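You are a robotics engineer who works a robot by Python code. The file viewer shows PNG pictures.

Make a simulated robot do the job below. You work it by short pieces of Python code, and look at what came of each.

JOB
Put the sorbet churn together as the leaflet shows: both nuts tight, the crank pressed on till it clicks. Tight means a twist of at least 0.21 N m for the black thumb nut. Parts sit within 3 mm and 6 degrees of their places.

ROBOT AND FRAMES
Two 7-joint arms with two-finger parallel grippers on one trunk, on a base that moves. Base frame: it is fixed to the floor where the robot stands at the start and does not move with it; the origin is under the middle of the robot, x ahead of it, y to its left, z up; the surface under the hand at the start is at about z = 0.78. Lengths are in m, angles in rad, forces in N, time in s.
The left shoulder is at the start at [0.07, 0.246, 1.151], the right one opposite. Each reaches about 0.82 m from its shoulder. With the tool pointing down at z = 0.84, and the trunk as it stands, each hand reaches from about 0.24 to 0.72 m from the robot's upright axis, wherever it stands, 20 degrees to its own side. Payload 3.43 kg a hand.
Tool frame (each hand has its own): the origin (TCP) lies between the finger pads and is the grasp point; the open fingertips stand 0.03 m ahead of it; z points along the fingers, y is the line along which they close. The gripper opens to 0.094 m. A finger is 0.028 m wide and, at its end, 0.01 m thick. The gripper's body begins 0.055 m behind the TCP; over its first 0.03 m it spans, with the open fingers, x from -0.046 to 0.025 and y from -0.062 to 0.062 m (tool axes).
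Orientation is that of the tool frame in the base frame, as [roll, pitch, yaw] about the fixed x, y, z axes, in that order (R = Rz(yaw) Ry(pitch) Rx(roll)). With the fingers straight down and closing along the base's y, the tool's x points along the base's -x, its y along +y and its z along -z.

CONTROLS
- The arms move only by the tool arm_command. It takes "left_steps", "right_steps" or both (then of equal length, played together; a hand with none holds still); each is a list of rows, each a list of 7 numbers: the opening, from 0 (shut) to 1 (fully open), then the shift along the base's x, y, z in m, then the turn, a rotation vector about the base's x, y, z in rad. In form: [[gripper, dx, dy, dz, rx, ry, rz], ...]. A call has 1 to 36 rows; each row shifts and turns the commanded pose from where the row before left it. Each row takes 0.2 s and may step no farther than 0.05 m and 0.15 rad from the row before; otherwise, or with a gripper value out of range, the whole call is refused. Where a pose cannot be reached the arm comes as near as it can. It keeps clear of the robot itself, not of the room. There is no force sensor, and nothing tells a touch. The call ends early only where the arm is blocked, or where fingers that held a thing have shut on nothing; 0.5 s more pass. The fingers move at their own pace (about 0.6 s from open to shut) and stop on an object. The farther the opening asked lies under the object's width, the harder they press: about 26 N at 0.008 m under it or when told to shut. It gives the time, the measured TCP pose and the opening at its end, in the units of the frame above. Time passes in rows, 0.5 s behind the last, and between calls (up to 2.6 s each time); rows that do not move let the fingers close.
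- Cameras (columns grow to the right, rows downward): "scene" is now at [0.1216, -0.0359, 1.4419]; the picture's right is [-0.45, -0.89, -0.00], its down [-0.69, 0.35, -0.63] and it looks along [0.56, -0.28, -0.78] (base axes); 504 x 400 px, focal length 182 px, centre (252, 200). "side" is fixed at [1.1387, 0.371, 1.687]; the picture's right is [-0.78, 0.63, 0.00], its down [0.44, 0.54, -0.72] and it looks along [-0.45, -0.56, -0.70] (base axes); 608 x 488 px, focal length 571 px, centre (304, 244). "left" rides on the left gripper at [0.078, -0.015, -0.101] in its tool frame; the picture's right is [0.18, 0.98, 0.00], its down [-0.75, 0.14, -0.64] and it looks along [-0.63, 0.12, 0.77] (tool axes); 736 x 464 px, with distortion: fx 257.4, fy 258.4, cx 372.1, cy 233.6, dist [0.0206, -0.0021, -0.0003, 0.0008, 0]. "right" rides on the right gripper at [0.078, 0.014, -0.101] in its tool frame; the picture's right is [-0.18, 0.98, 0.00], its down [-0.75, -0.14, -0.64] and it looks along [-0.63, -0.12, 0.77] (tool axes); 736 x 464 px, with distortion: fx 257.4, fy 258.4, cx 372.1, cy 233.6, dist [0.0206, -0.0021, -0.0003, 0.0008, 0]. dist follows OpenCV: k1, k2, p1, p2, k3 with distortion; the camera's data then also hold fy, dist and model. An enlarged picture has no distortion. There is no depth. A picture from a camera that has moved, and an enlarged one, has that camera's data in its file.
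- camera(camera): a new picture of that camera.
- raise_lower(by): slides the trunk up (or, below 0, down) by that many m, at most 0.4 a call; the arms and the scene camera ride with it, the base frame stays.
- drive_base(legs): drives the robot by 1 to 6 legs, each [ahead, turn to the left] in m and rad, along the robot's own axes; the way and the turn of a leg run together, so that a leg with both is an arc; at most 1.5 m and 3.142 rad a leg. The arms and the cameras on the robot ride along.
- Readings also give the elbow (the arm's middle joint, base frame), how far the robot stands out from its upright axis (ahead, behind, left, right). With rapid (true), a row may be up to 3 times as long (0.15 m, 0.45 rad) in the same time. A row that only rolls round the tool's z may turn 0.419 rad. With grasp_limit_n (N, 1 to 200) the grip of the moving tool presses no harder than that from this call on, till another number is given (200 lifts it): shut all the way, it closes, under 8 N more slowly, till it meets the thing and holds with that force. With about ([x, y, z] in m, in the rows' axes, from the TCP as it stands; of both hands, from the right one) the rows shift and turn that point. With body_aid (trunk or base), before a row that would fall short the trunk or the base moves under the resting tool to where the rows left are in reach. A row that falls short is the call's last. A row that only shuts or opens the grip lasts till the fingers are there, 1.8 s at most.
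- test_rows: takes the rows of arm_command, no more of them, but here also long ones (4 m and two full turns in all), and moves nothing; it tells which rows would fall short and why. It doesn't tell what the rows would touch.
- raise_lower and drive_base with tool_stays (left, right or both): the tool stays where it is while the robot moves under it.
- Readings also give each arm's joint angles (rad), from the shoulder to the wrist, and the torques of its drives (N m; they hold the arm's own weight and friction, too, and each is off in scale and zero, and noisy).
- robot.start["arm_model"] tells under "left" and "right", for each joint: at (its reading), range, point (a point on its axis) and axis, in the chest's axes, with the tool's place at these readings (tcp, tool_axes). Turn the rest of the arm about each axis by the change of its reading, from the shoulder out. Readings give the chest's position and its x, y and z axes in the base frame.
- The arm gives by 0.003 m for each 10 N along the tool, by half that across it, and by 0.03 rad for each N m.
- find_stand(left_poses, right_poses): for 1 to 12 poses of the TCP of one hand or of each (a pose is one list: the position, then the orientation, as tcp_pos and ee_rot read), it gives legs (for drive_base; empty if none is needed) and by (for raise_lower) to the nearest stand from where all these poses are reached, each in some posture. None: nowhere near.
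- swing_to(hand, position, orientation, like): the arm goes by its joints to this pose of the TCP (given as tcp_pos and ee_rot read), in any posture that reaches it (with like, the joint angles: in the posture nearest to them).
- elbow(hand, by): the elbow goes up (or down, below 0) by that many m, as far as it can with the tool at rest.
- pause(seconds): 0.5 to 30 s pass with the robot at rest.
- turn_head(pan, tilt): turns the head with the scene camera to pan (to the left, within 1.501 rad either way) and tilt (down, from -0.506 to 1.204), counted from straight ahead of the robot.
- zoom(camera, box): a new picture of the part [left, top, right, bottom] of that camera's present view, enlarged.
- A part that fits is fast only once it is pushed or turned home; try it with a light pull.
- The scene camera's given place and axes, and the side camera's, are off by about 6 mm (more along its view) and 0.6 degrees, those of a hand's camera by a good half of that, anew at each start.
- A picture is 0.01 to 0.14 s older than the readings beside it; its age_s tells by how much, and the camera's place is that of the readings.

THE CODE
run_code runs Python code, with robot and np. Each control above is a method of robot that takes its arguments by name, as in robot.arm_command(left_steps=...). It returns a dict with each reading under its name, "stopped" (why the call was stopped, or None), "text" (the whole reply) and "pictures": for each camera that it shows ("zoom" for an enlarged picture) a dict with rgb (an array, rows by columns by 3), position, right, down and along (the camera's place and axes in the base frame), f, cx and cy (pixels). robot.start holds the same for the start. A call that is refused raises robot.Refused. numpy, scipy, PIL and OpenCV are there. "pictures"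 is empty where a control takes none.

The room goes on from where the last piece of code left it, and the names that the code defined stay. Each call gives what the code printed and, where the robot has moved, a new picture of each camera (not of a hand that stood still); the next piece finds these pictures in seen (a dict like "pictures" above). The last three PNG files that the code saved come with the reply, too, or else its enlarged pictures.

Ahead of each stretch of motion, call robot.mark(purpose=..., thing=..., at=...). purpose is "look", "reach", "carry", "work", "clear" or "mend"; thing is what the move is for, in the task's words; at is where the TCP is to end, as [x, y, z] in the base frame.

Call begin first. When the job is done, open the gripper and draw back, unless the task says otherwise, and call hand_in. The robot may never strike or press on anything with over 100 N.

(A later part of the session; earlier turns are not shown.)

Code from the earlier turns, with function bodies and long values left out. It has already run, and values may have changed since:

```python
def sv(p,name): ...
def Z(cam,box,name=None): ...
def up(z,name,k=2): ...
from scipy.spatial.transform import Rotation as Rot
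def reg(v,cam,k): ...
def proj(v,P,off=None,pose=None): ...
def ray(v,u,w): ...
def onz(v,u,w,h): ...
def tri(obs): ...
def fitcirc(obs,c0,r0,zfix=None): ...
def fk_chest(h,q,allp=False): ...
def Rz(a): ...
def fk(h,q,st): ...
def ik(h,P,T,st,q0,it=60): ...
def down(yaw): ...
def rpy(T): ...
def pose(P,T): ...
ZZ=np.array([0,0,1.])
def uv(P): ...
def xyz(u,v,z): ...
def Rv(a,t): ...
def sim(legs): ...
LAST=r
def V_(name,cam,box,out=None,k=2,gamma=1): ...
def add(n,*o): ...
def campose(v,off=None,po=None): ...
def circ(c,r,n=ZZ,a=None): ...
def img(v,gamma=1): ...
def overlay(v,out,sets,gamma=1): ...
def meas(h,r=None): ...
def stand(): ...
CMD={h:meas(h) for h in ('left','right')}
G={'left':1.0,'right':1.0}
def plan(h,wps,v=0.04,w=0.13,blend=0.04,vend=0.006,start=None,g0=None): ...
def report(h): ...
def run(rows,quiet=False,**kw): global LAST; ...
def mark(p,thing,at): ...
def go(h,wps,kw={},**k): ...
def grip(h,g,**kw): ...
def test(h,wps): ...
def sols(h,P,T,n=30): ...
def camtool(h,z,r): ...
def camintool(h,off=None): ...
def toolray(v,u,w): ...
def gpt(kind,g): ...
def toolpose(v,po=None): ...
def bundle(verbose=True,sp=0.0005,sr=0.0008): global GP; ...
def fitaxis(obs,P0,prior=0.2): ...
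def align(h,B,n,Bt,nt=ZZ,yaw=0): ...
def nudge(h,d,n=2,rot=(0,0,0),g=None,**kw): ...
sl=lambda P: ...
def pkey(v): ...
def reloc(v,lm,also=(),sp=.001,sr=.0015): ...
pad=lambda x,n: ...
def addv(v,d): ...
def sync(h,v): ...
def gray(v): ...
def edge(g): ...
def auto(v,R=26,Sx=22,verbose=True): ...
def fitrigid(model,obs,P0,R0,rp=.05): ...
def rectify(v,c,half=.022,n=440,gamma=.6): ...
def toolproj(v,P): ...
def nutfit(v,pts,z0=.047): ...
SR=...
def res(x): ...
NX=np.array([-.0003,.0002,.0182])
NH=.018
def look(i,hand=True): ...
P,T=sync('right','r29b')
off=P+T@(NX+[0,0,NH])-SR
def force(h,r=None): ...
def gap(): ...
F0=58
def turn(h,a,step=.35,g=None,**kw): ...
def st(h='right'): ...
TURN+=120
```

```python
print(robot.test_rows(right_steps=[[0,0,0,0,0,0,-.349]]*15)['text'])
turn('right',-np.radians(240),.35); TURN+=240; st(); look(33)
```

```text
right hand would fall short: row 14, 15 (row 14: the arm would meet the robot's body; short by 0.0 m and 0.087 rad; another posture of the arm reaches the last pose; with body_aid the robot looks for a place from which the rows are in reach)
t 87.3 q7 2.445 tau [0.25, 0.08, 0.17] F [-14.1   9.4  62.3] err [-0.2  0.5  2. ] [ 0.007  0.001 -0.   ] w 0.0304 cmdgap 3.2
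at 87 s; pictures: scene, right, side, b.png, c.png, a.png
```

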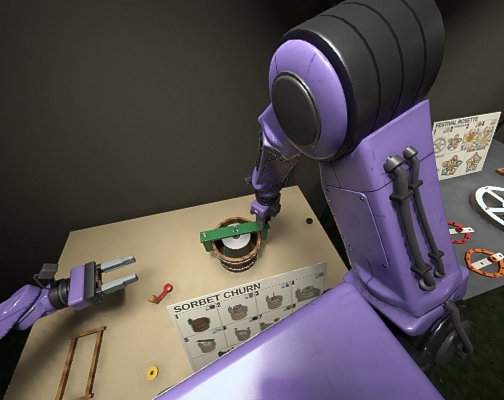

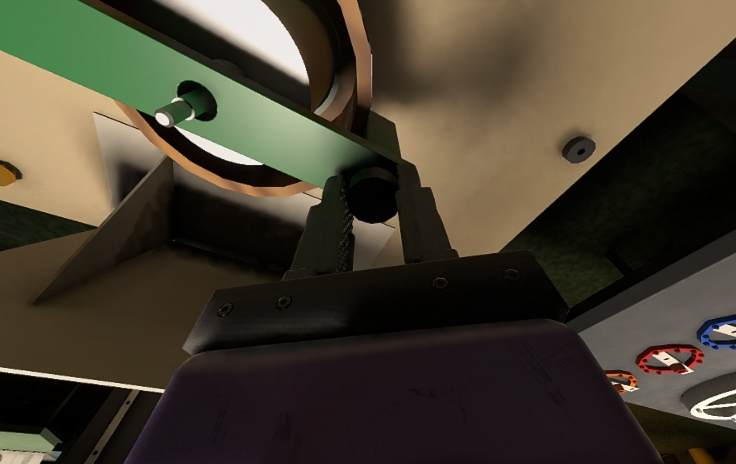

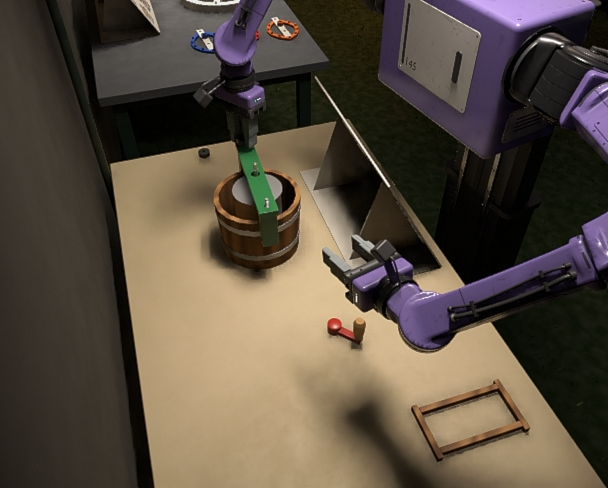

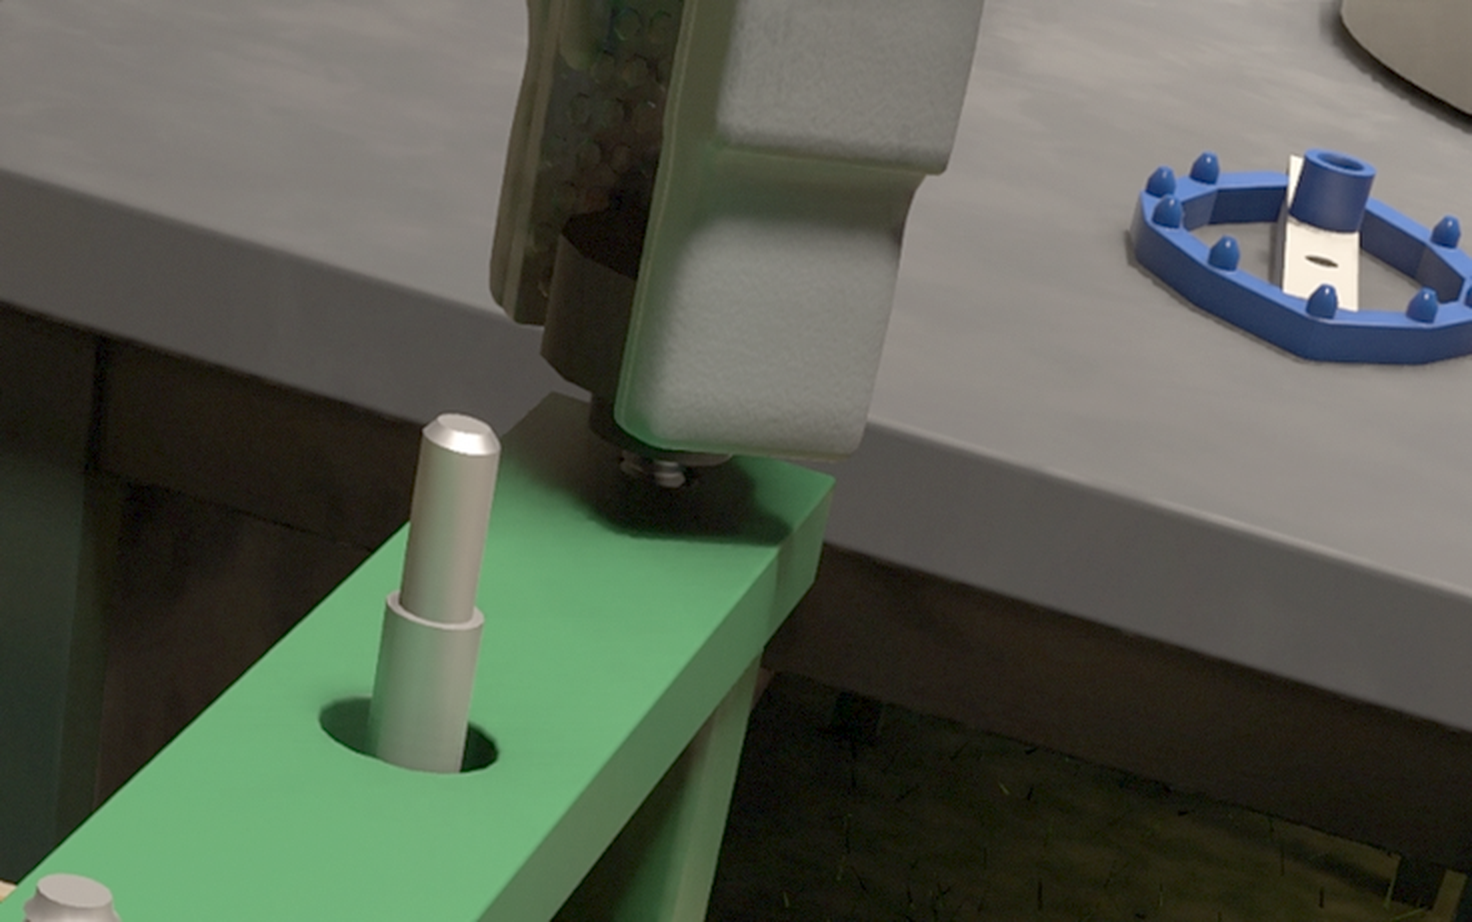

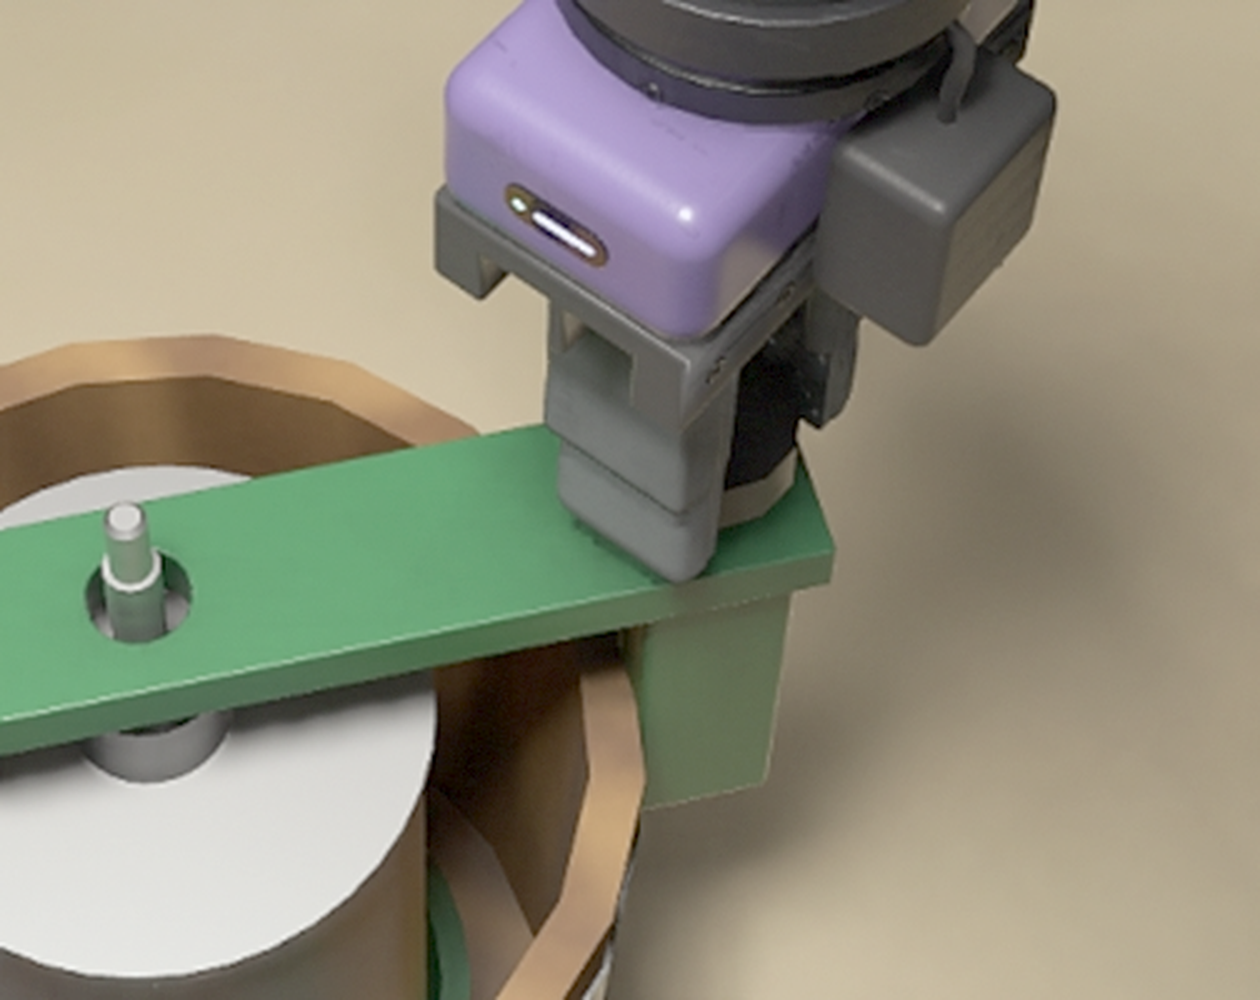

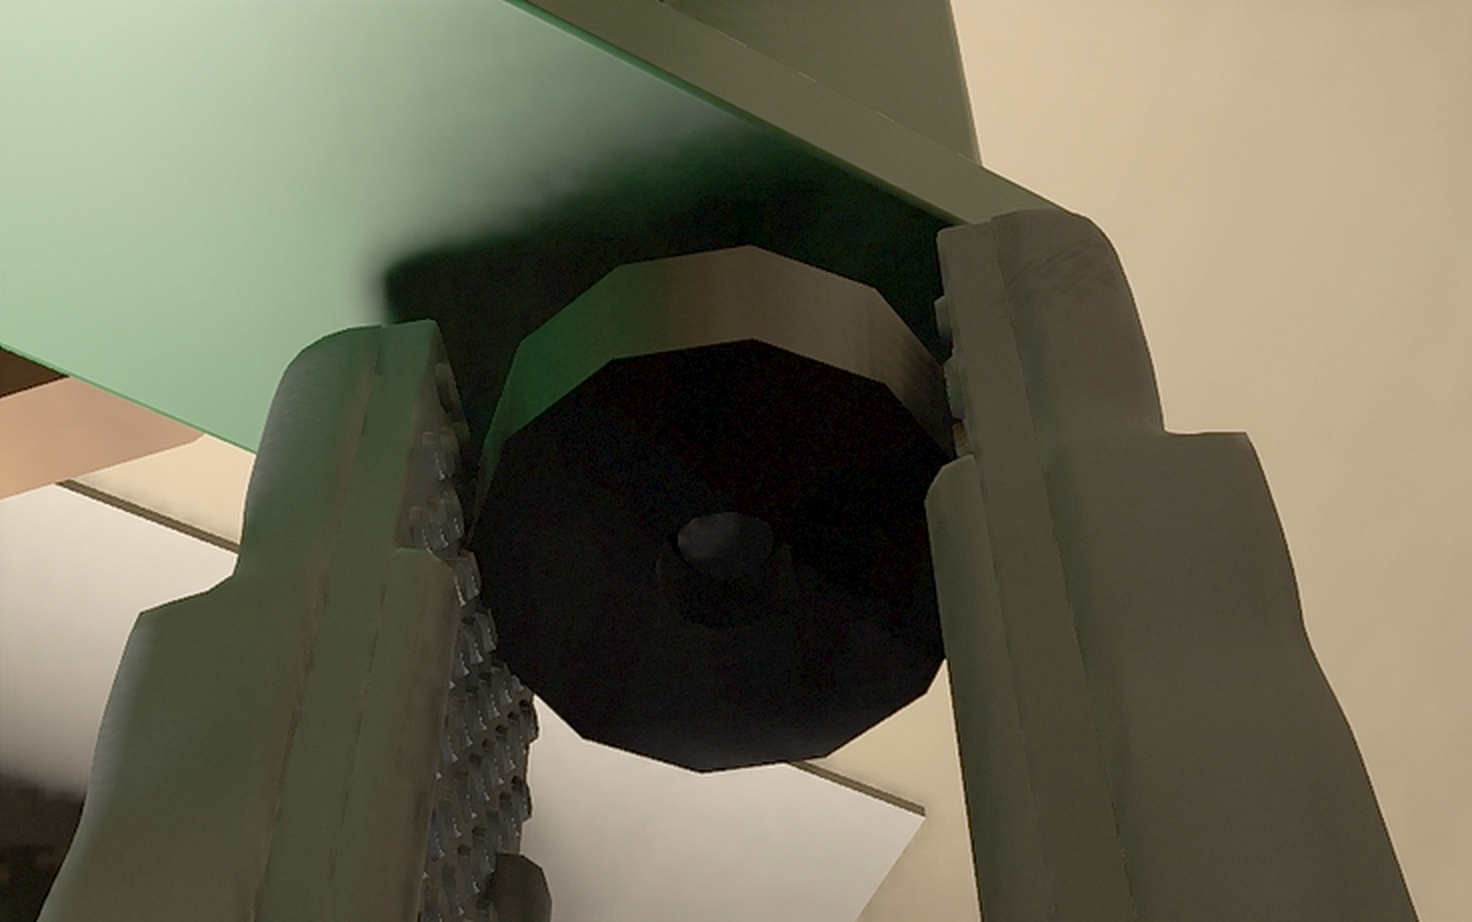

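```python
def screw(deg,step=.35,h='right'):
    a=np.radians(deg); n=int(np.ceil(a/step)); dz=-.00125*deg/360
    try: return run({h:[[0,0,0,float(dz/n),0,0,float(-a/n)]]*n},quiet=True)
    except robot.Refused as ex:
        print('refused',ex); return run({h:[[0,0,0,float(dz),0,0,-.1]]+[[0,0,0,0,0,0,float(-(a-.1)/n)]]*n},quiet=True)
def rewind(deg=360,h='right',g=.47):
    a=np.radians(deg); n=int(np.ceil(a/.41))
    return run({h:[[g,0,0,0,0,0,0]]+[[g,0,0,0,0,0,float(a/n)]]*n},quiet=True)
rewind(); st(); look(34)
```

```text
t 91.5 q7 -2.224 tau [-0.02, 0.11, 0.09] F [-18.9 -16.2  54.6] err [ 0.7  1.3 -0. ] [ 0.004 -0.001  0.003] w 0.0443 cmdgap 3.2
at 91 s; pictures: scene, right, side, b.png, c.png, a.png
```

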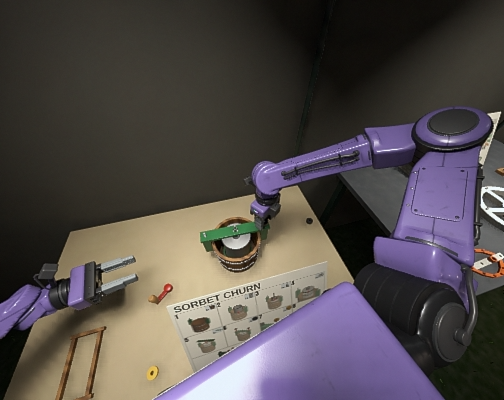

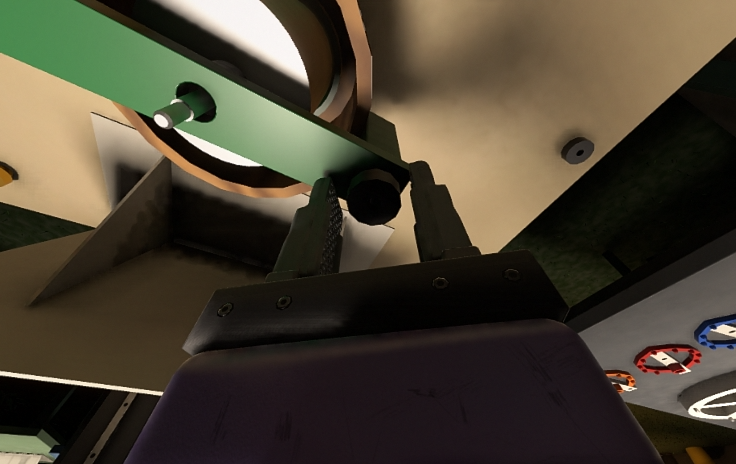

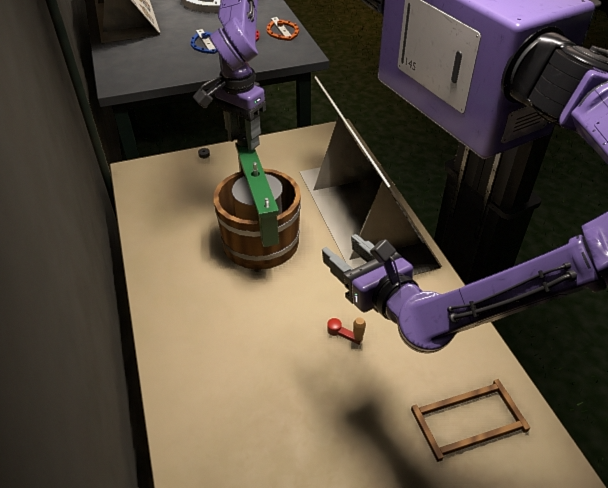

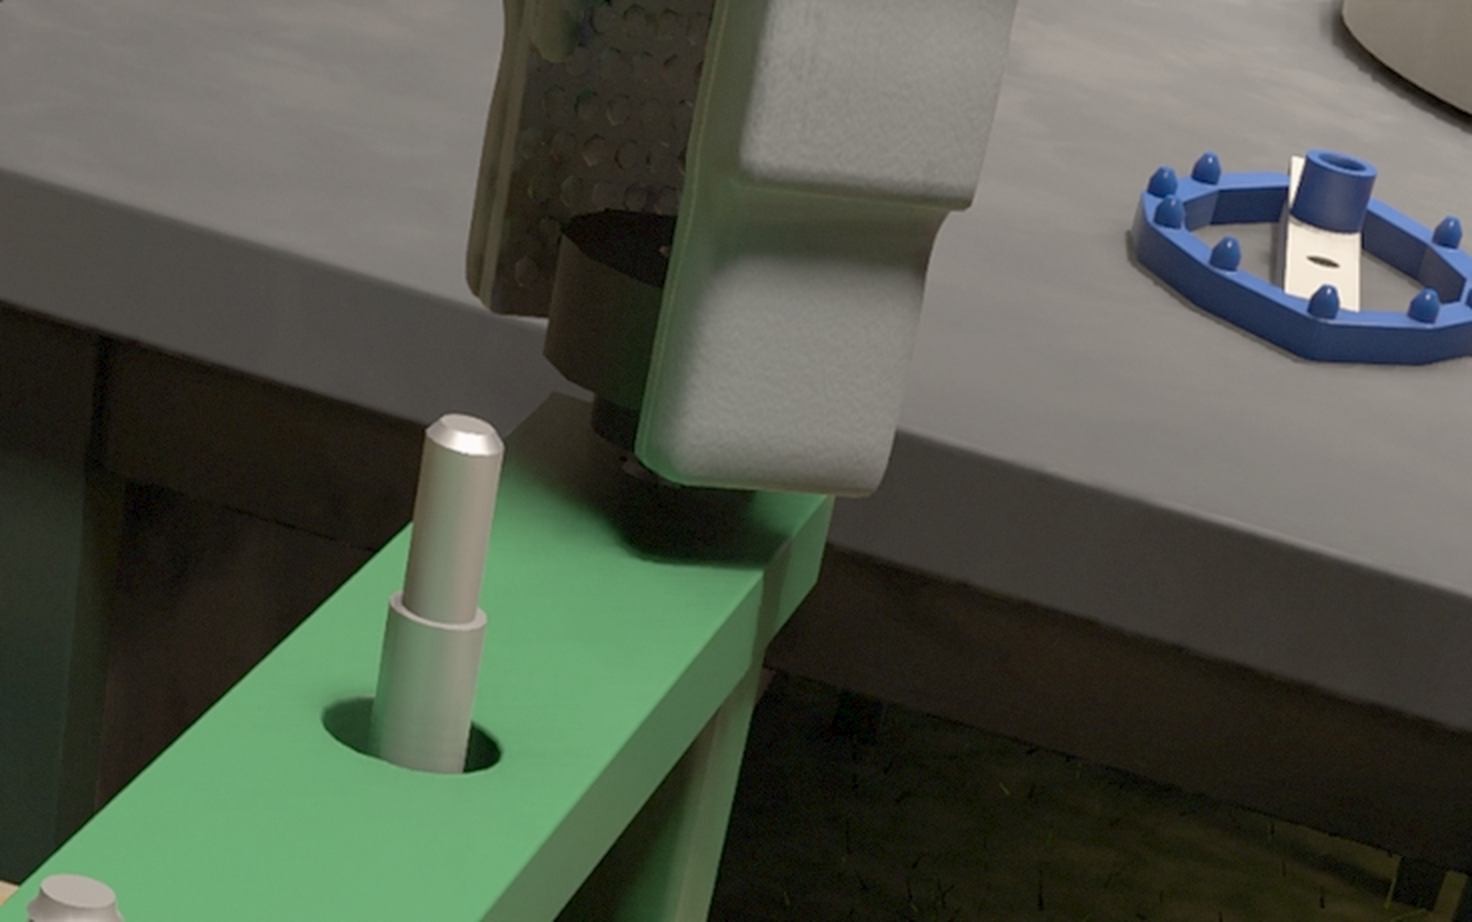

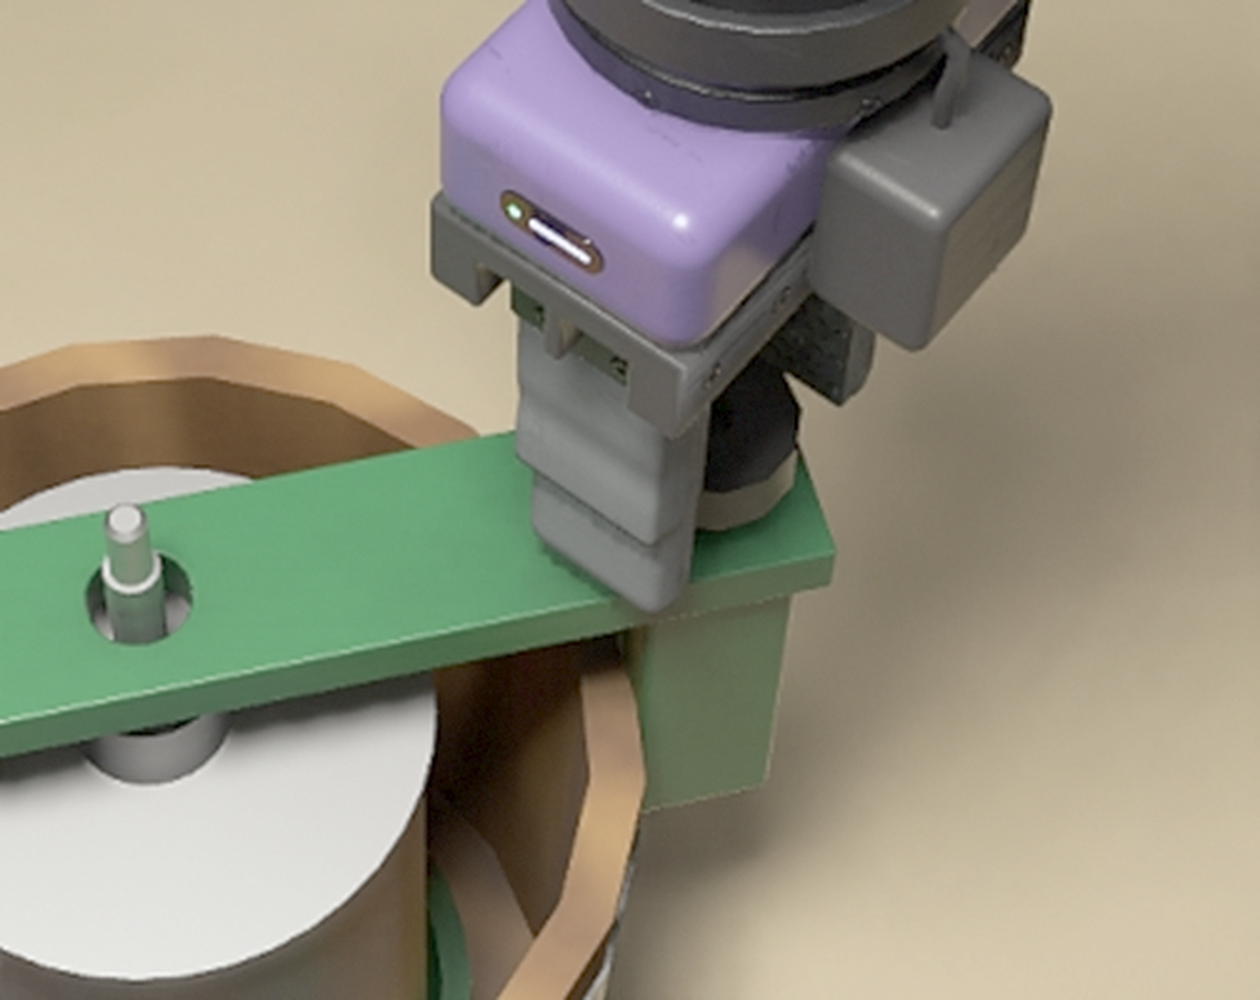

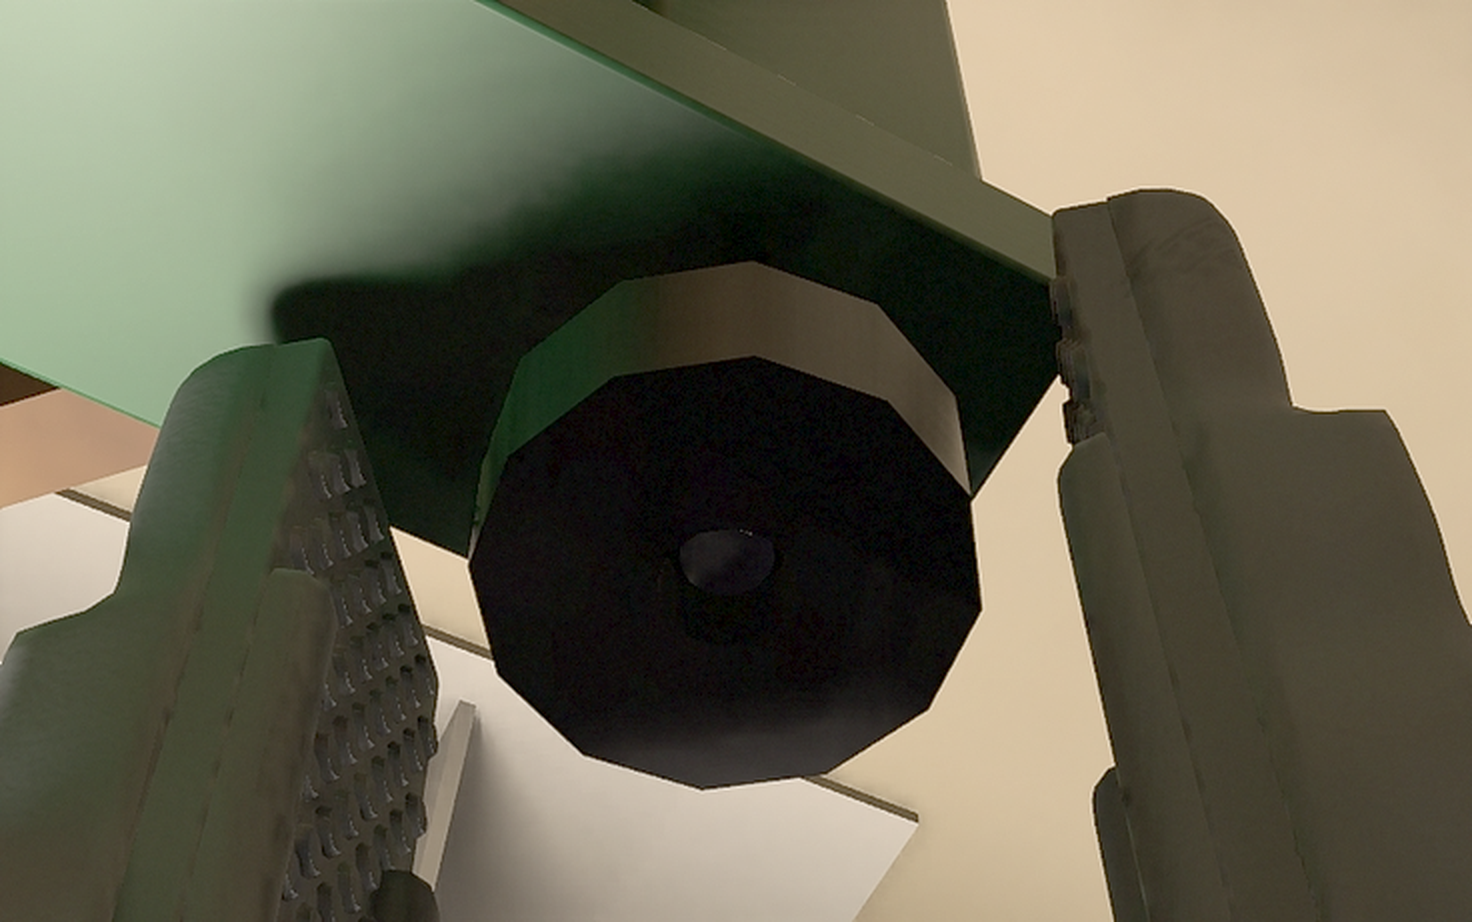

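```python
print(nutfit('r34',[(755,356),(888,400),(971,497),(983,610),(928,711),(826,774),(703,790),(585,755),(497,674),(468,564),(508,456),(613,378)],.017))
def stroke(deg=360):
    t=robot.test_rows(right_steps=[[0,0,0,0,0,0,-.349]]*int(deg/20))['text']
    assert 'every row' in t,t
    grip('right',0,quiet=True); screw(deg); st()
stroke(); TURN+=360
look(35)
```

```text
(array([-0.0011,  0.    ,  0.0173,  0.0244]), np.float64(2.5597813555127686))
t 96.1 q7 2.461 tau [0.18, 0.21, 0.17] F [-13.9   9.2  63.6] err [ 0.7 -0.2 -0.3] [ 0.005 -0.004 -0.   ] w 0.0302 cmdgap 2.0
at 96 s; pictures: scene, right, side, b.png, c.png, a.png
```

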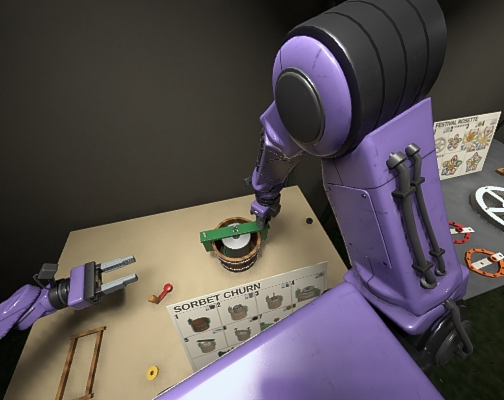

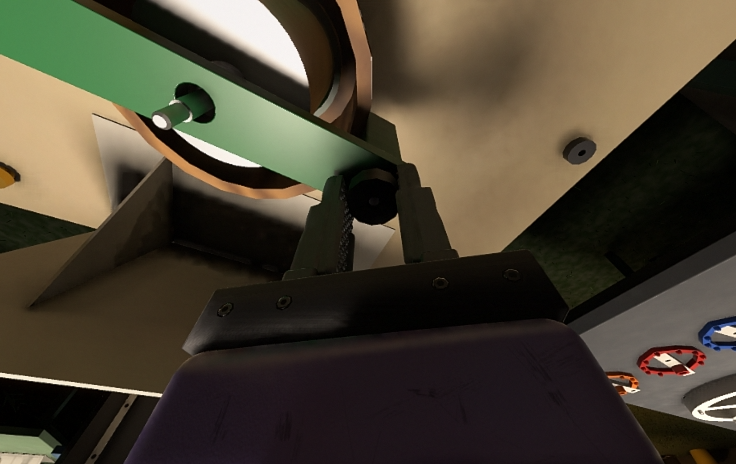

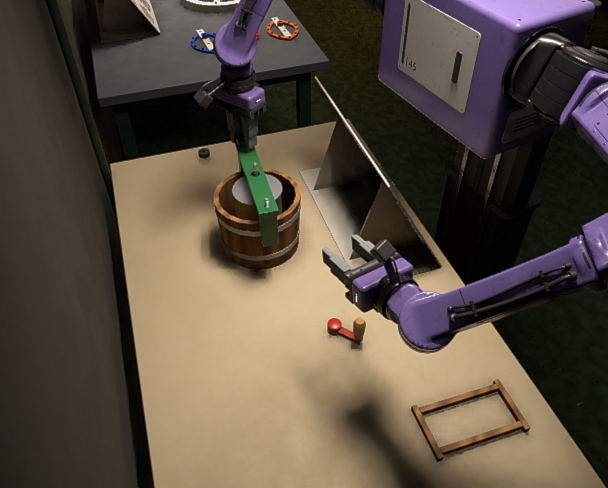

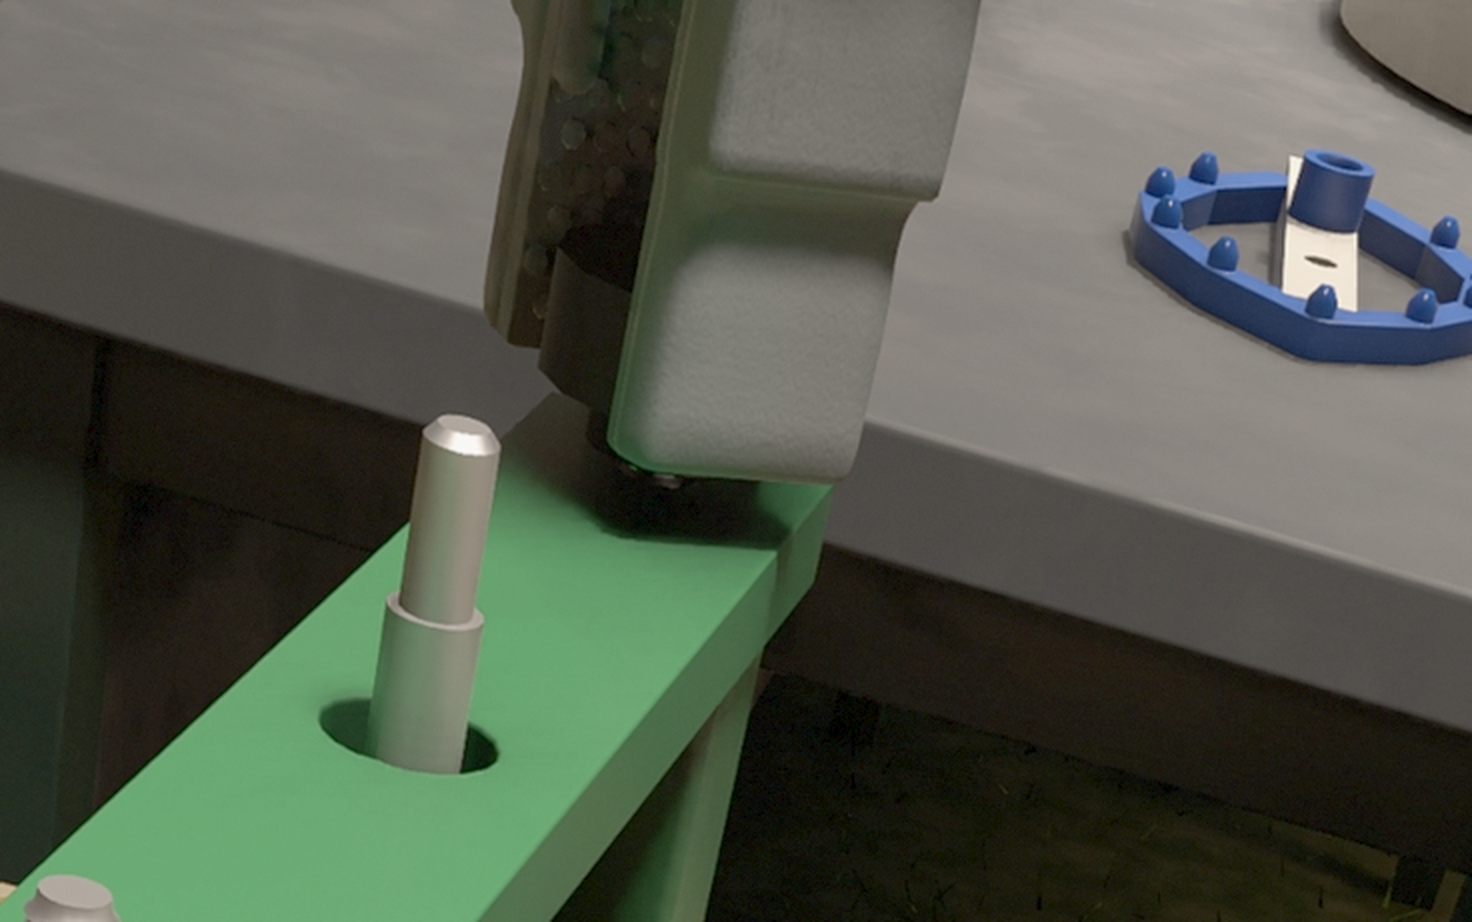

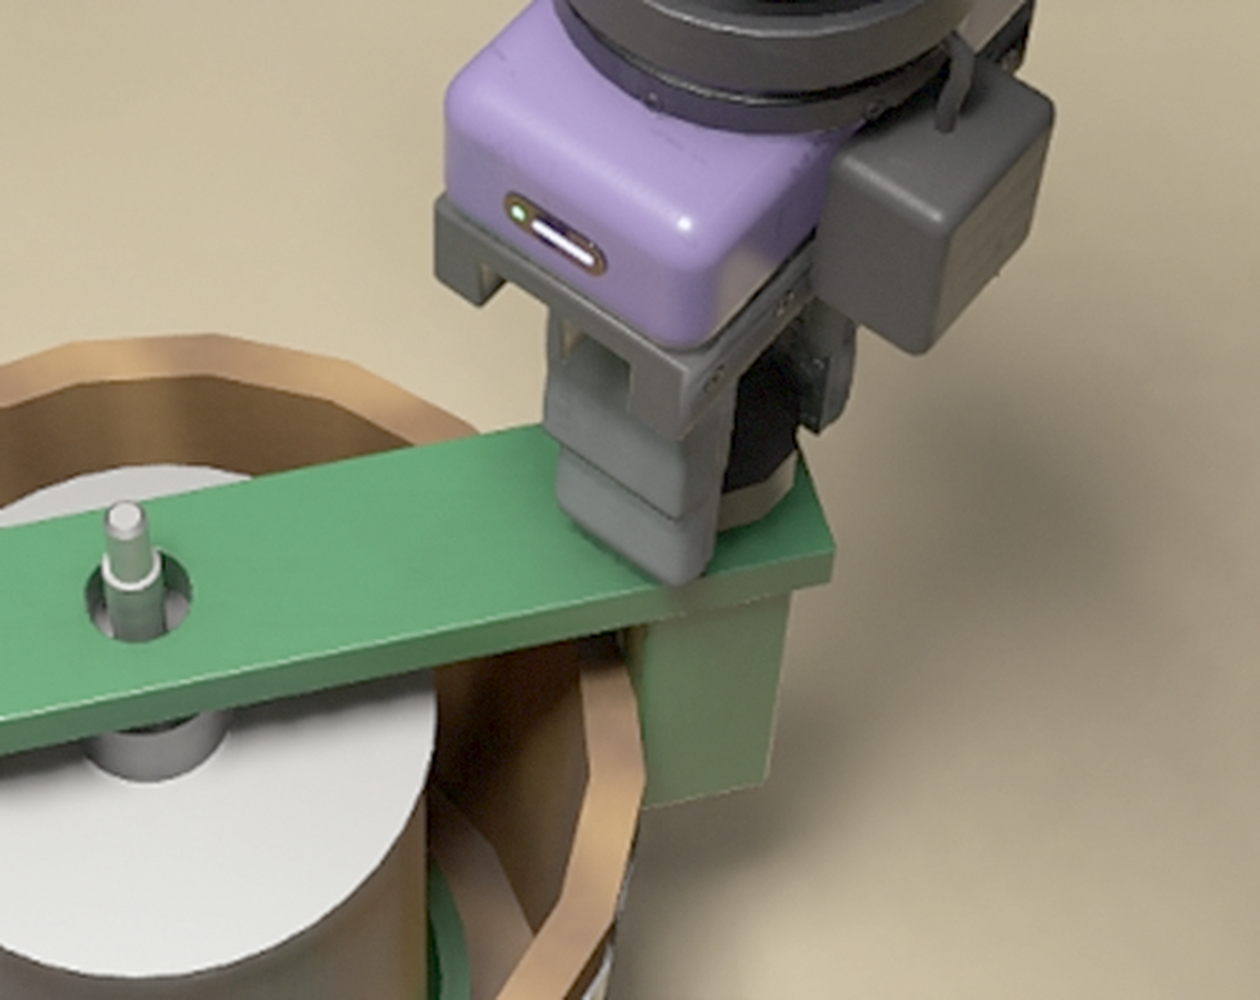

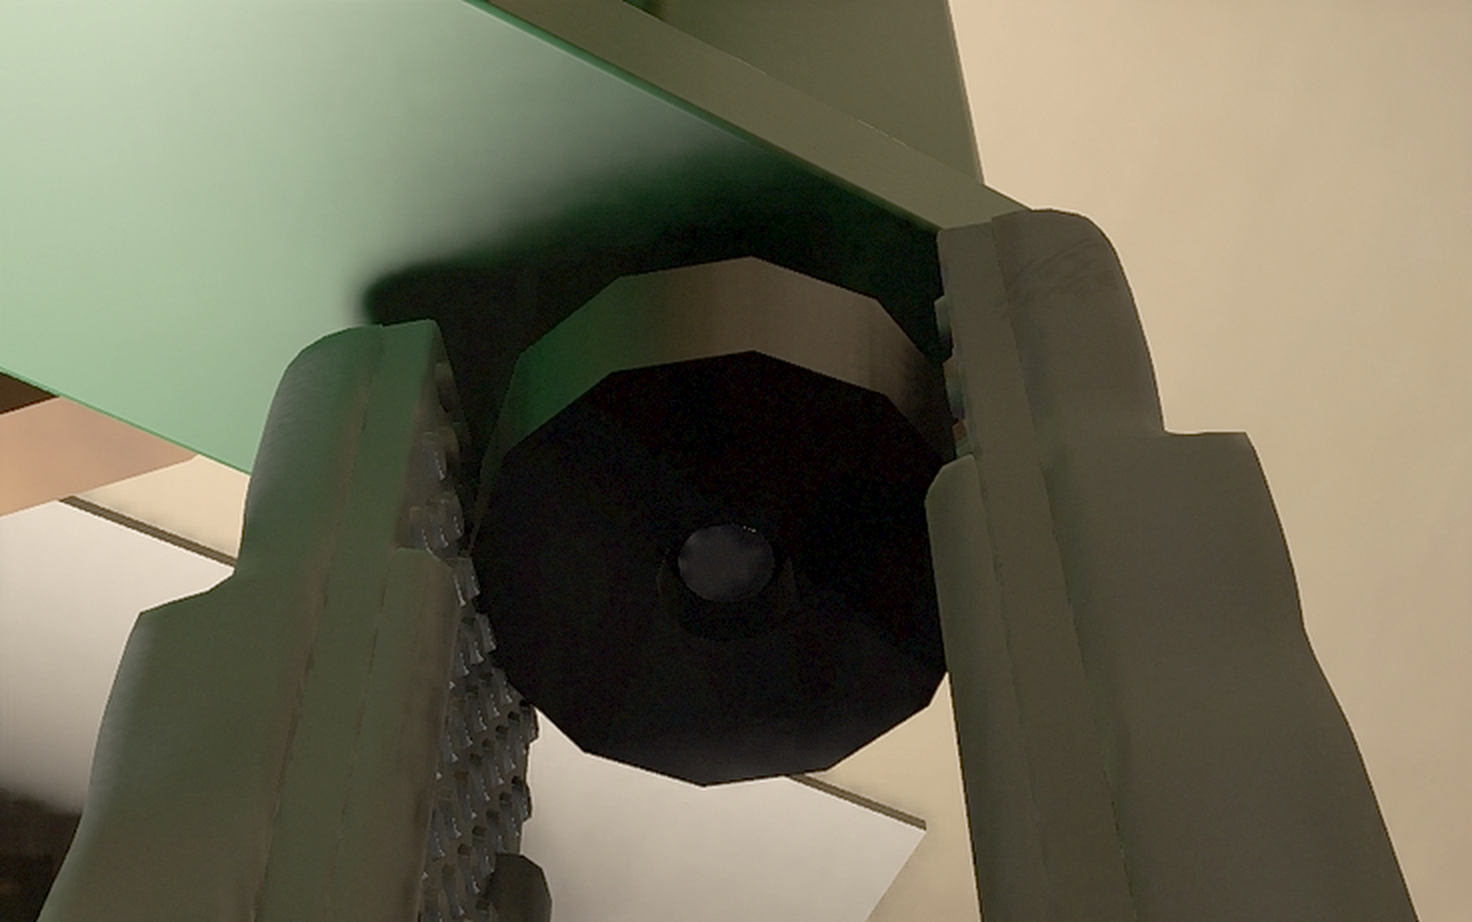

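```python
rewind(); stroke(300); TURN+=300
look(36)
```

```text
t 104.5 q7 1.745 tau [-0.24, 0.1, 0.16] F [-11.3  -0.3  56.4] err [ 0.7  1.7 -0.6] [0.007 0.002 0.   ] w 0.0302 cmdgap 1.0
at 104 s; pictures: scene, right, side, b.png, c.png, a.png
```

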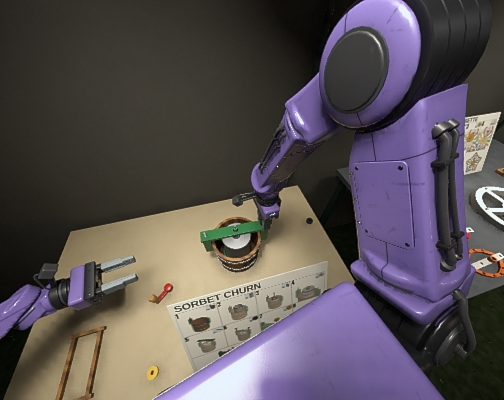

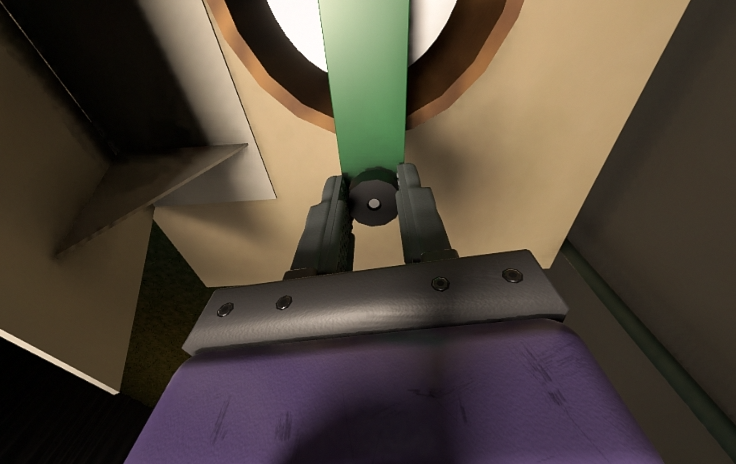

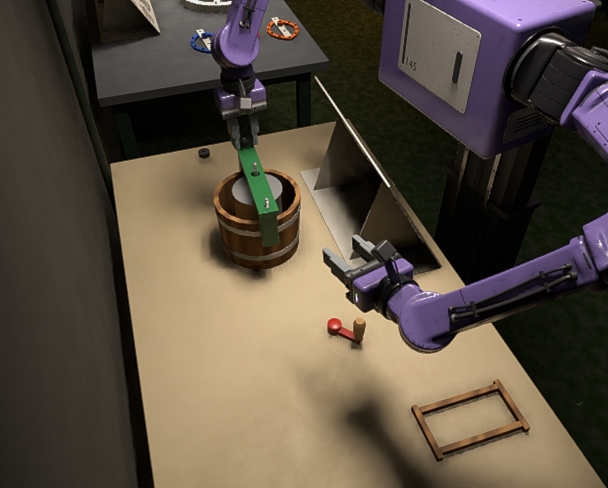

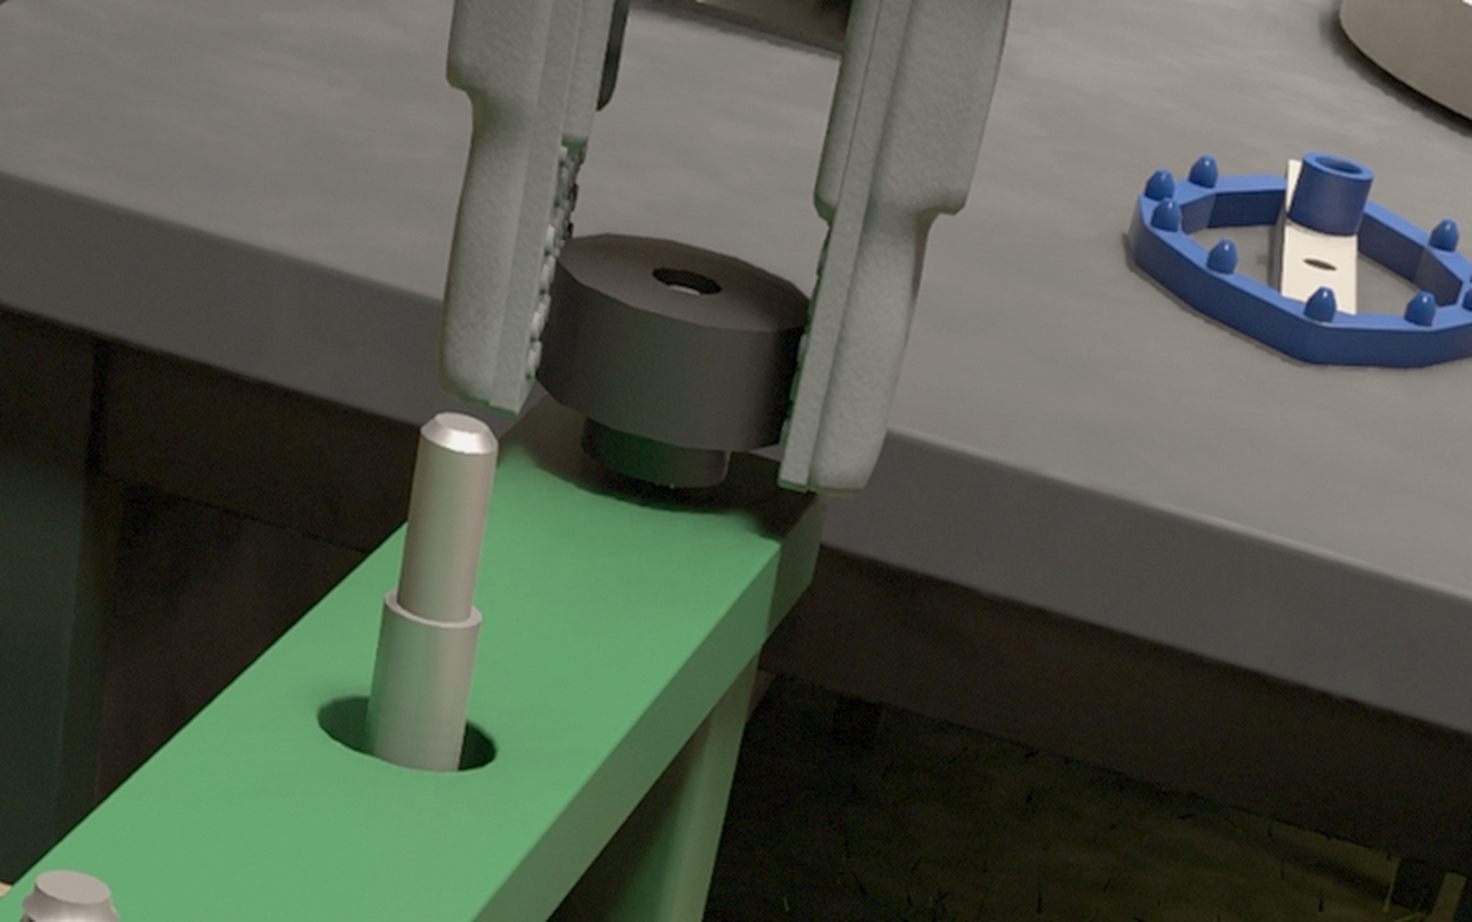

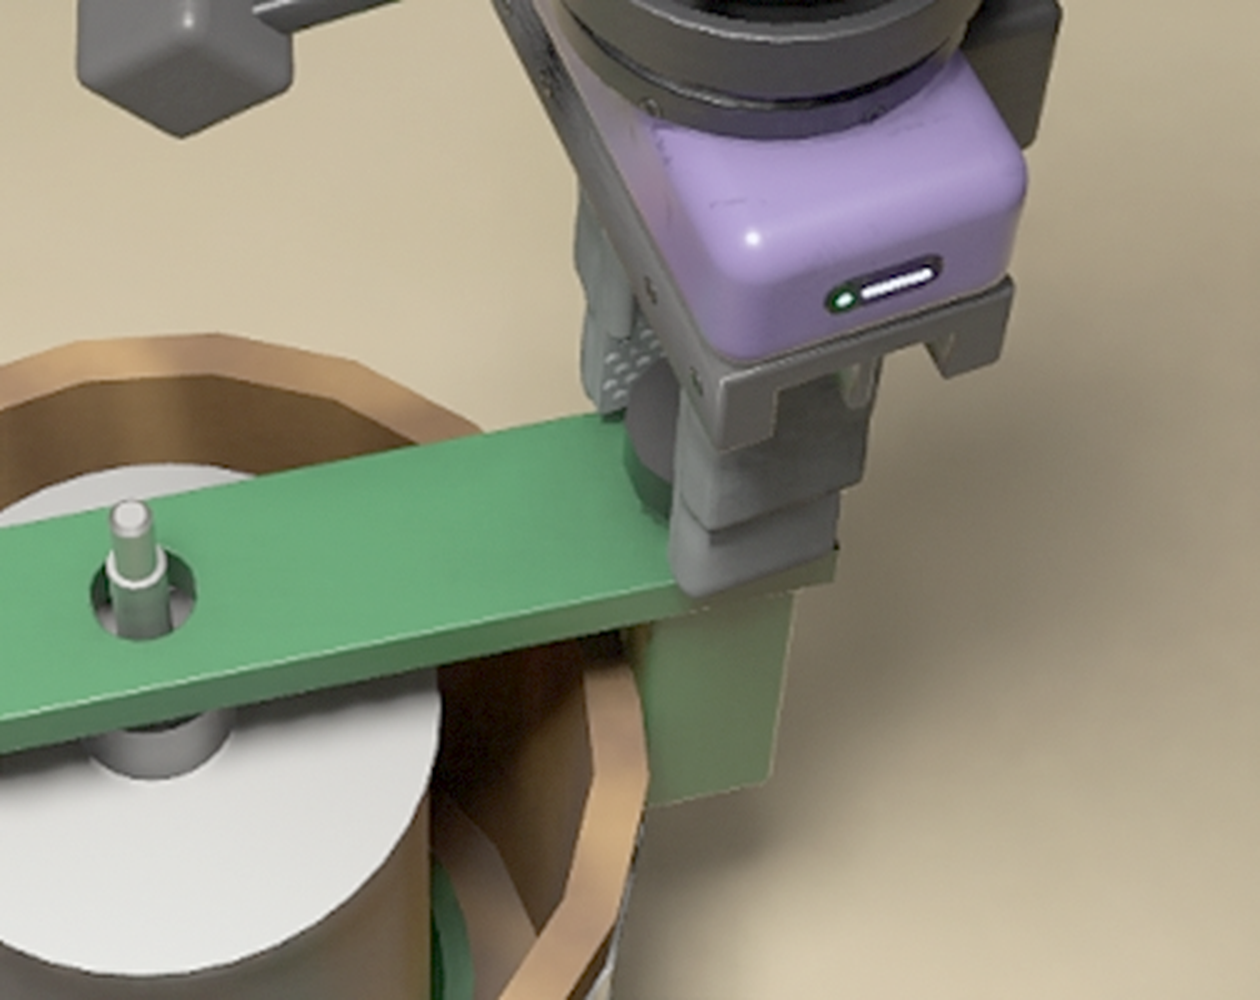

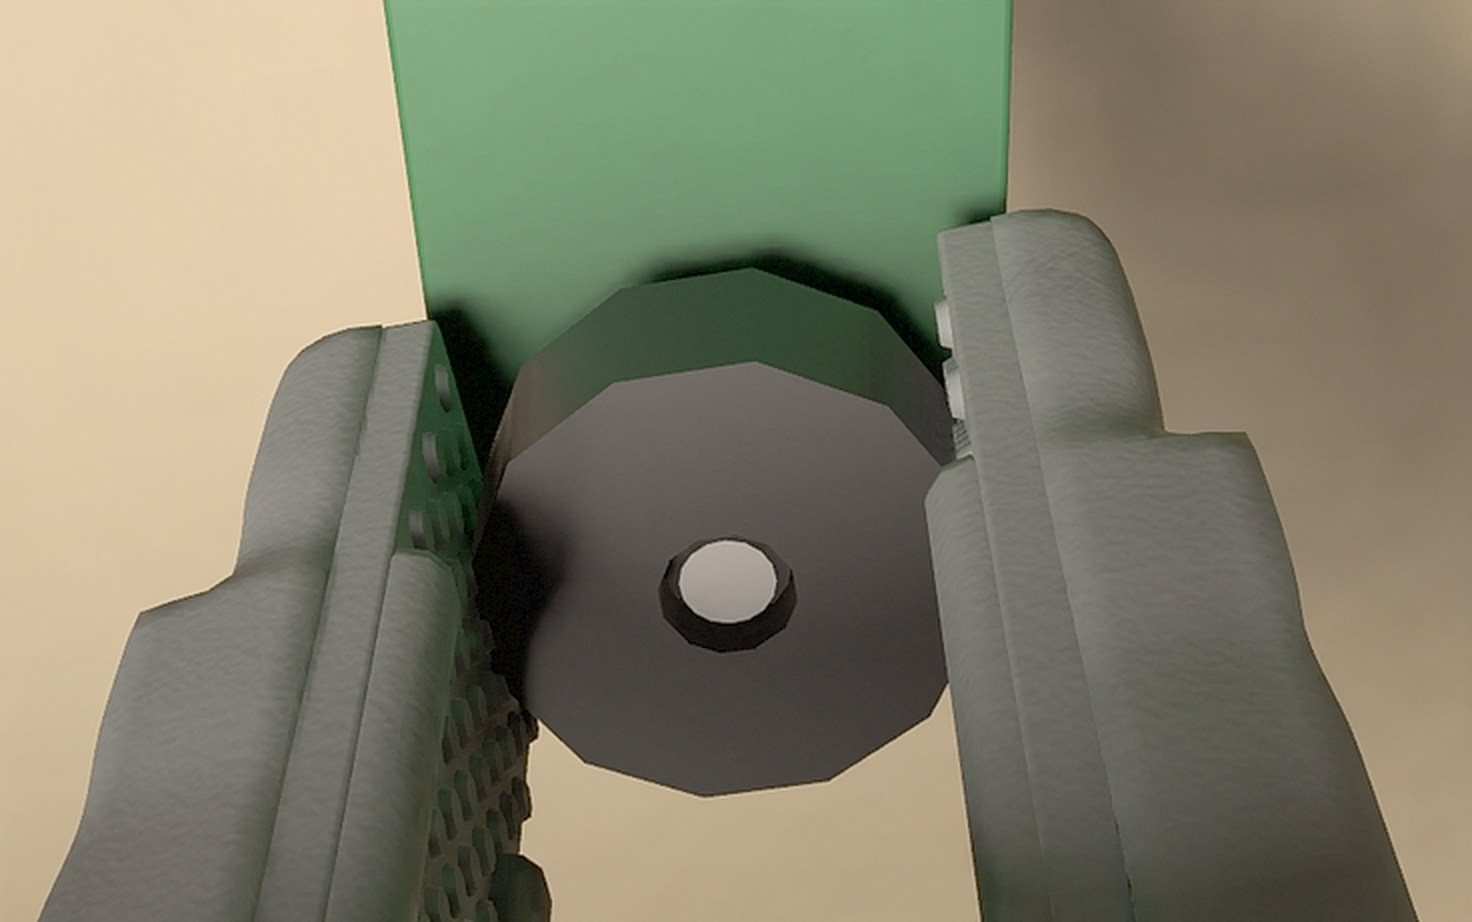

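```python
import inspect
st()
look(37)
```

```text
t 104.5 q7 1.745 tau [-0.24, 0.1, 0.16] F [-11.3  -0.3  56.4] err [ 0.7  1.7 -0.6] [0.007 0.002 0.   ] w 0.0302 cmdgap 1.0
at 104 s; pictures: b.png, c.png, a.png
```

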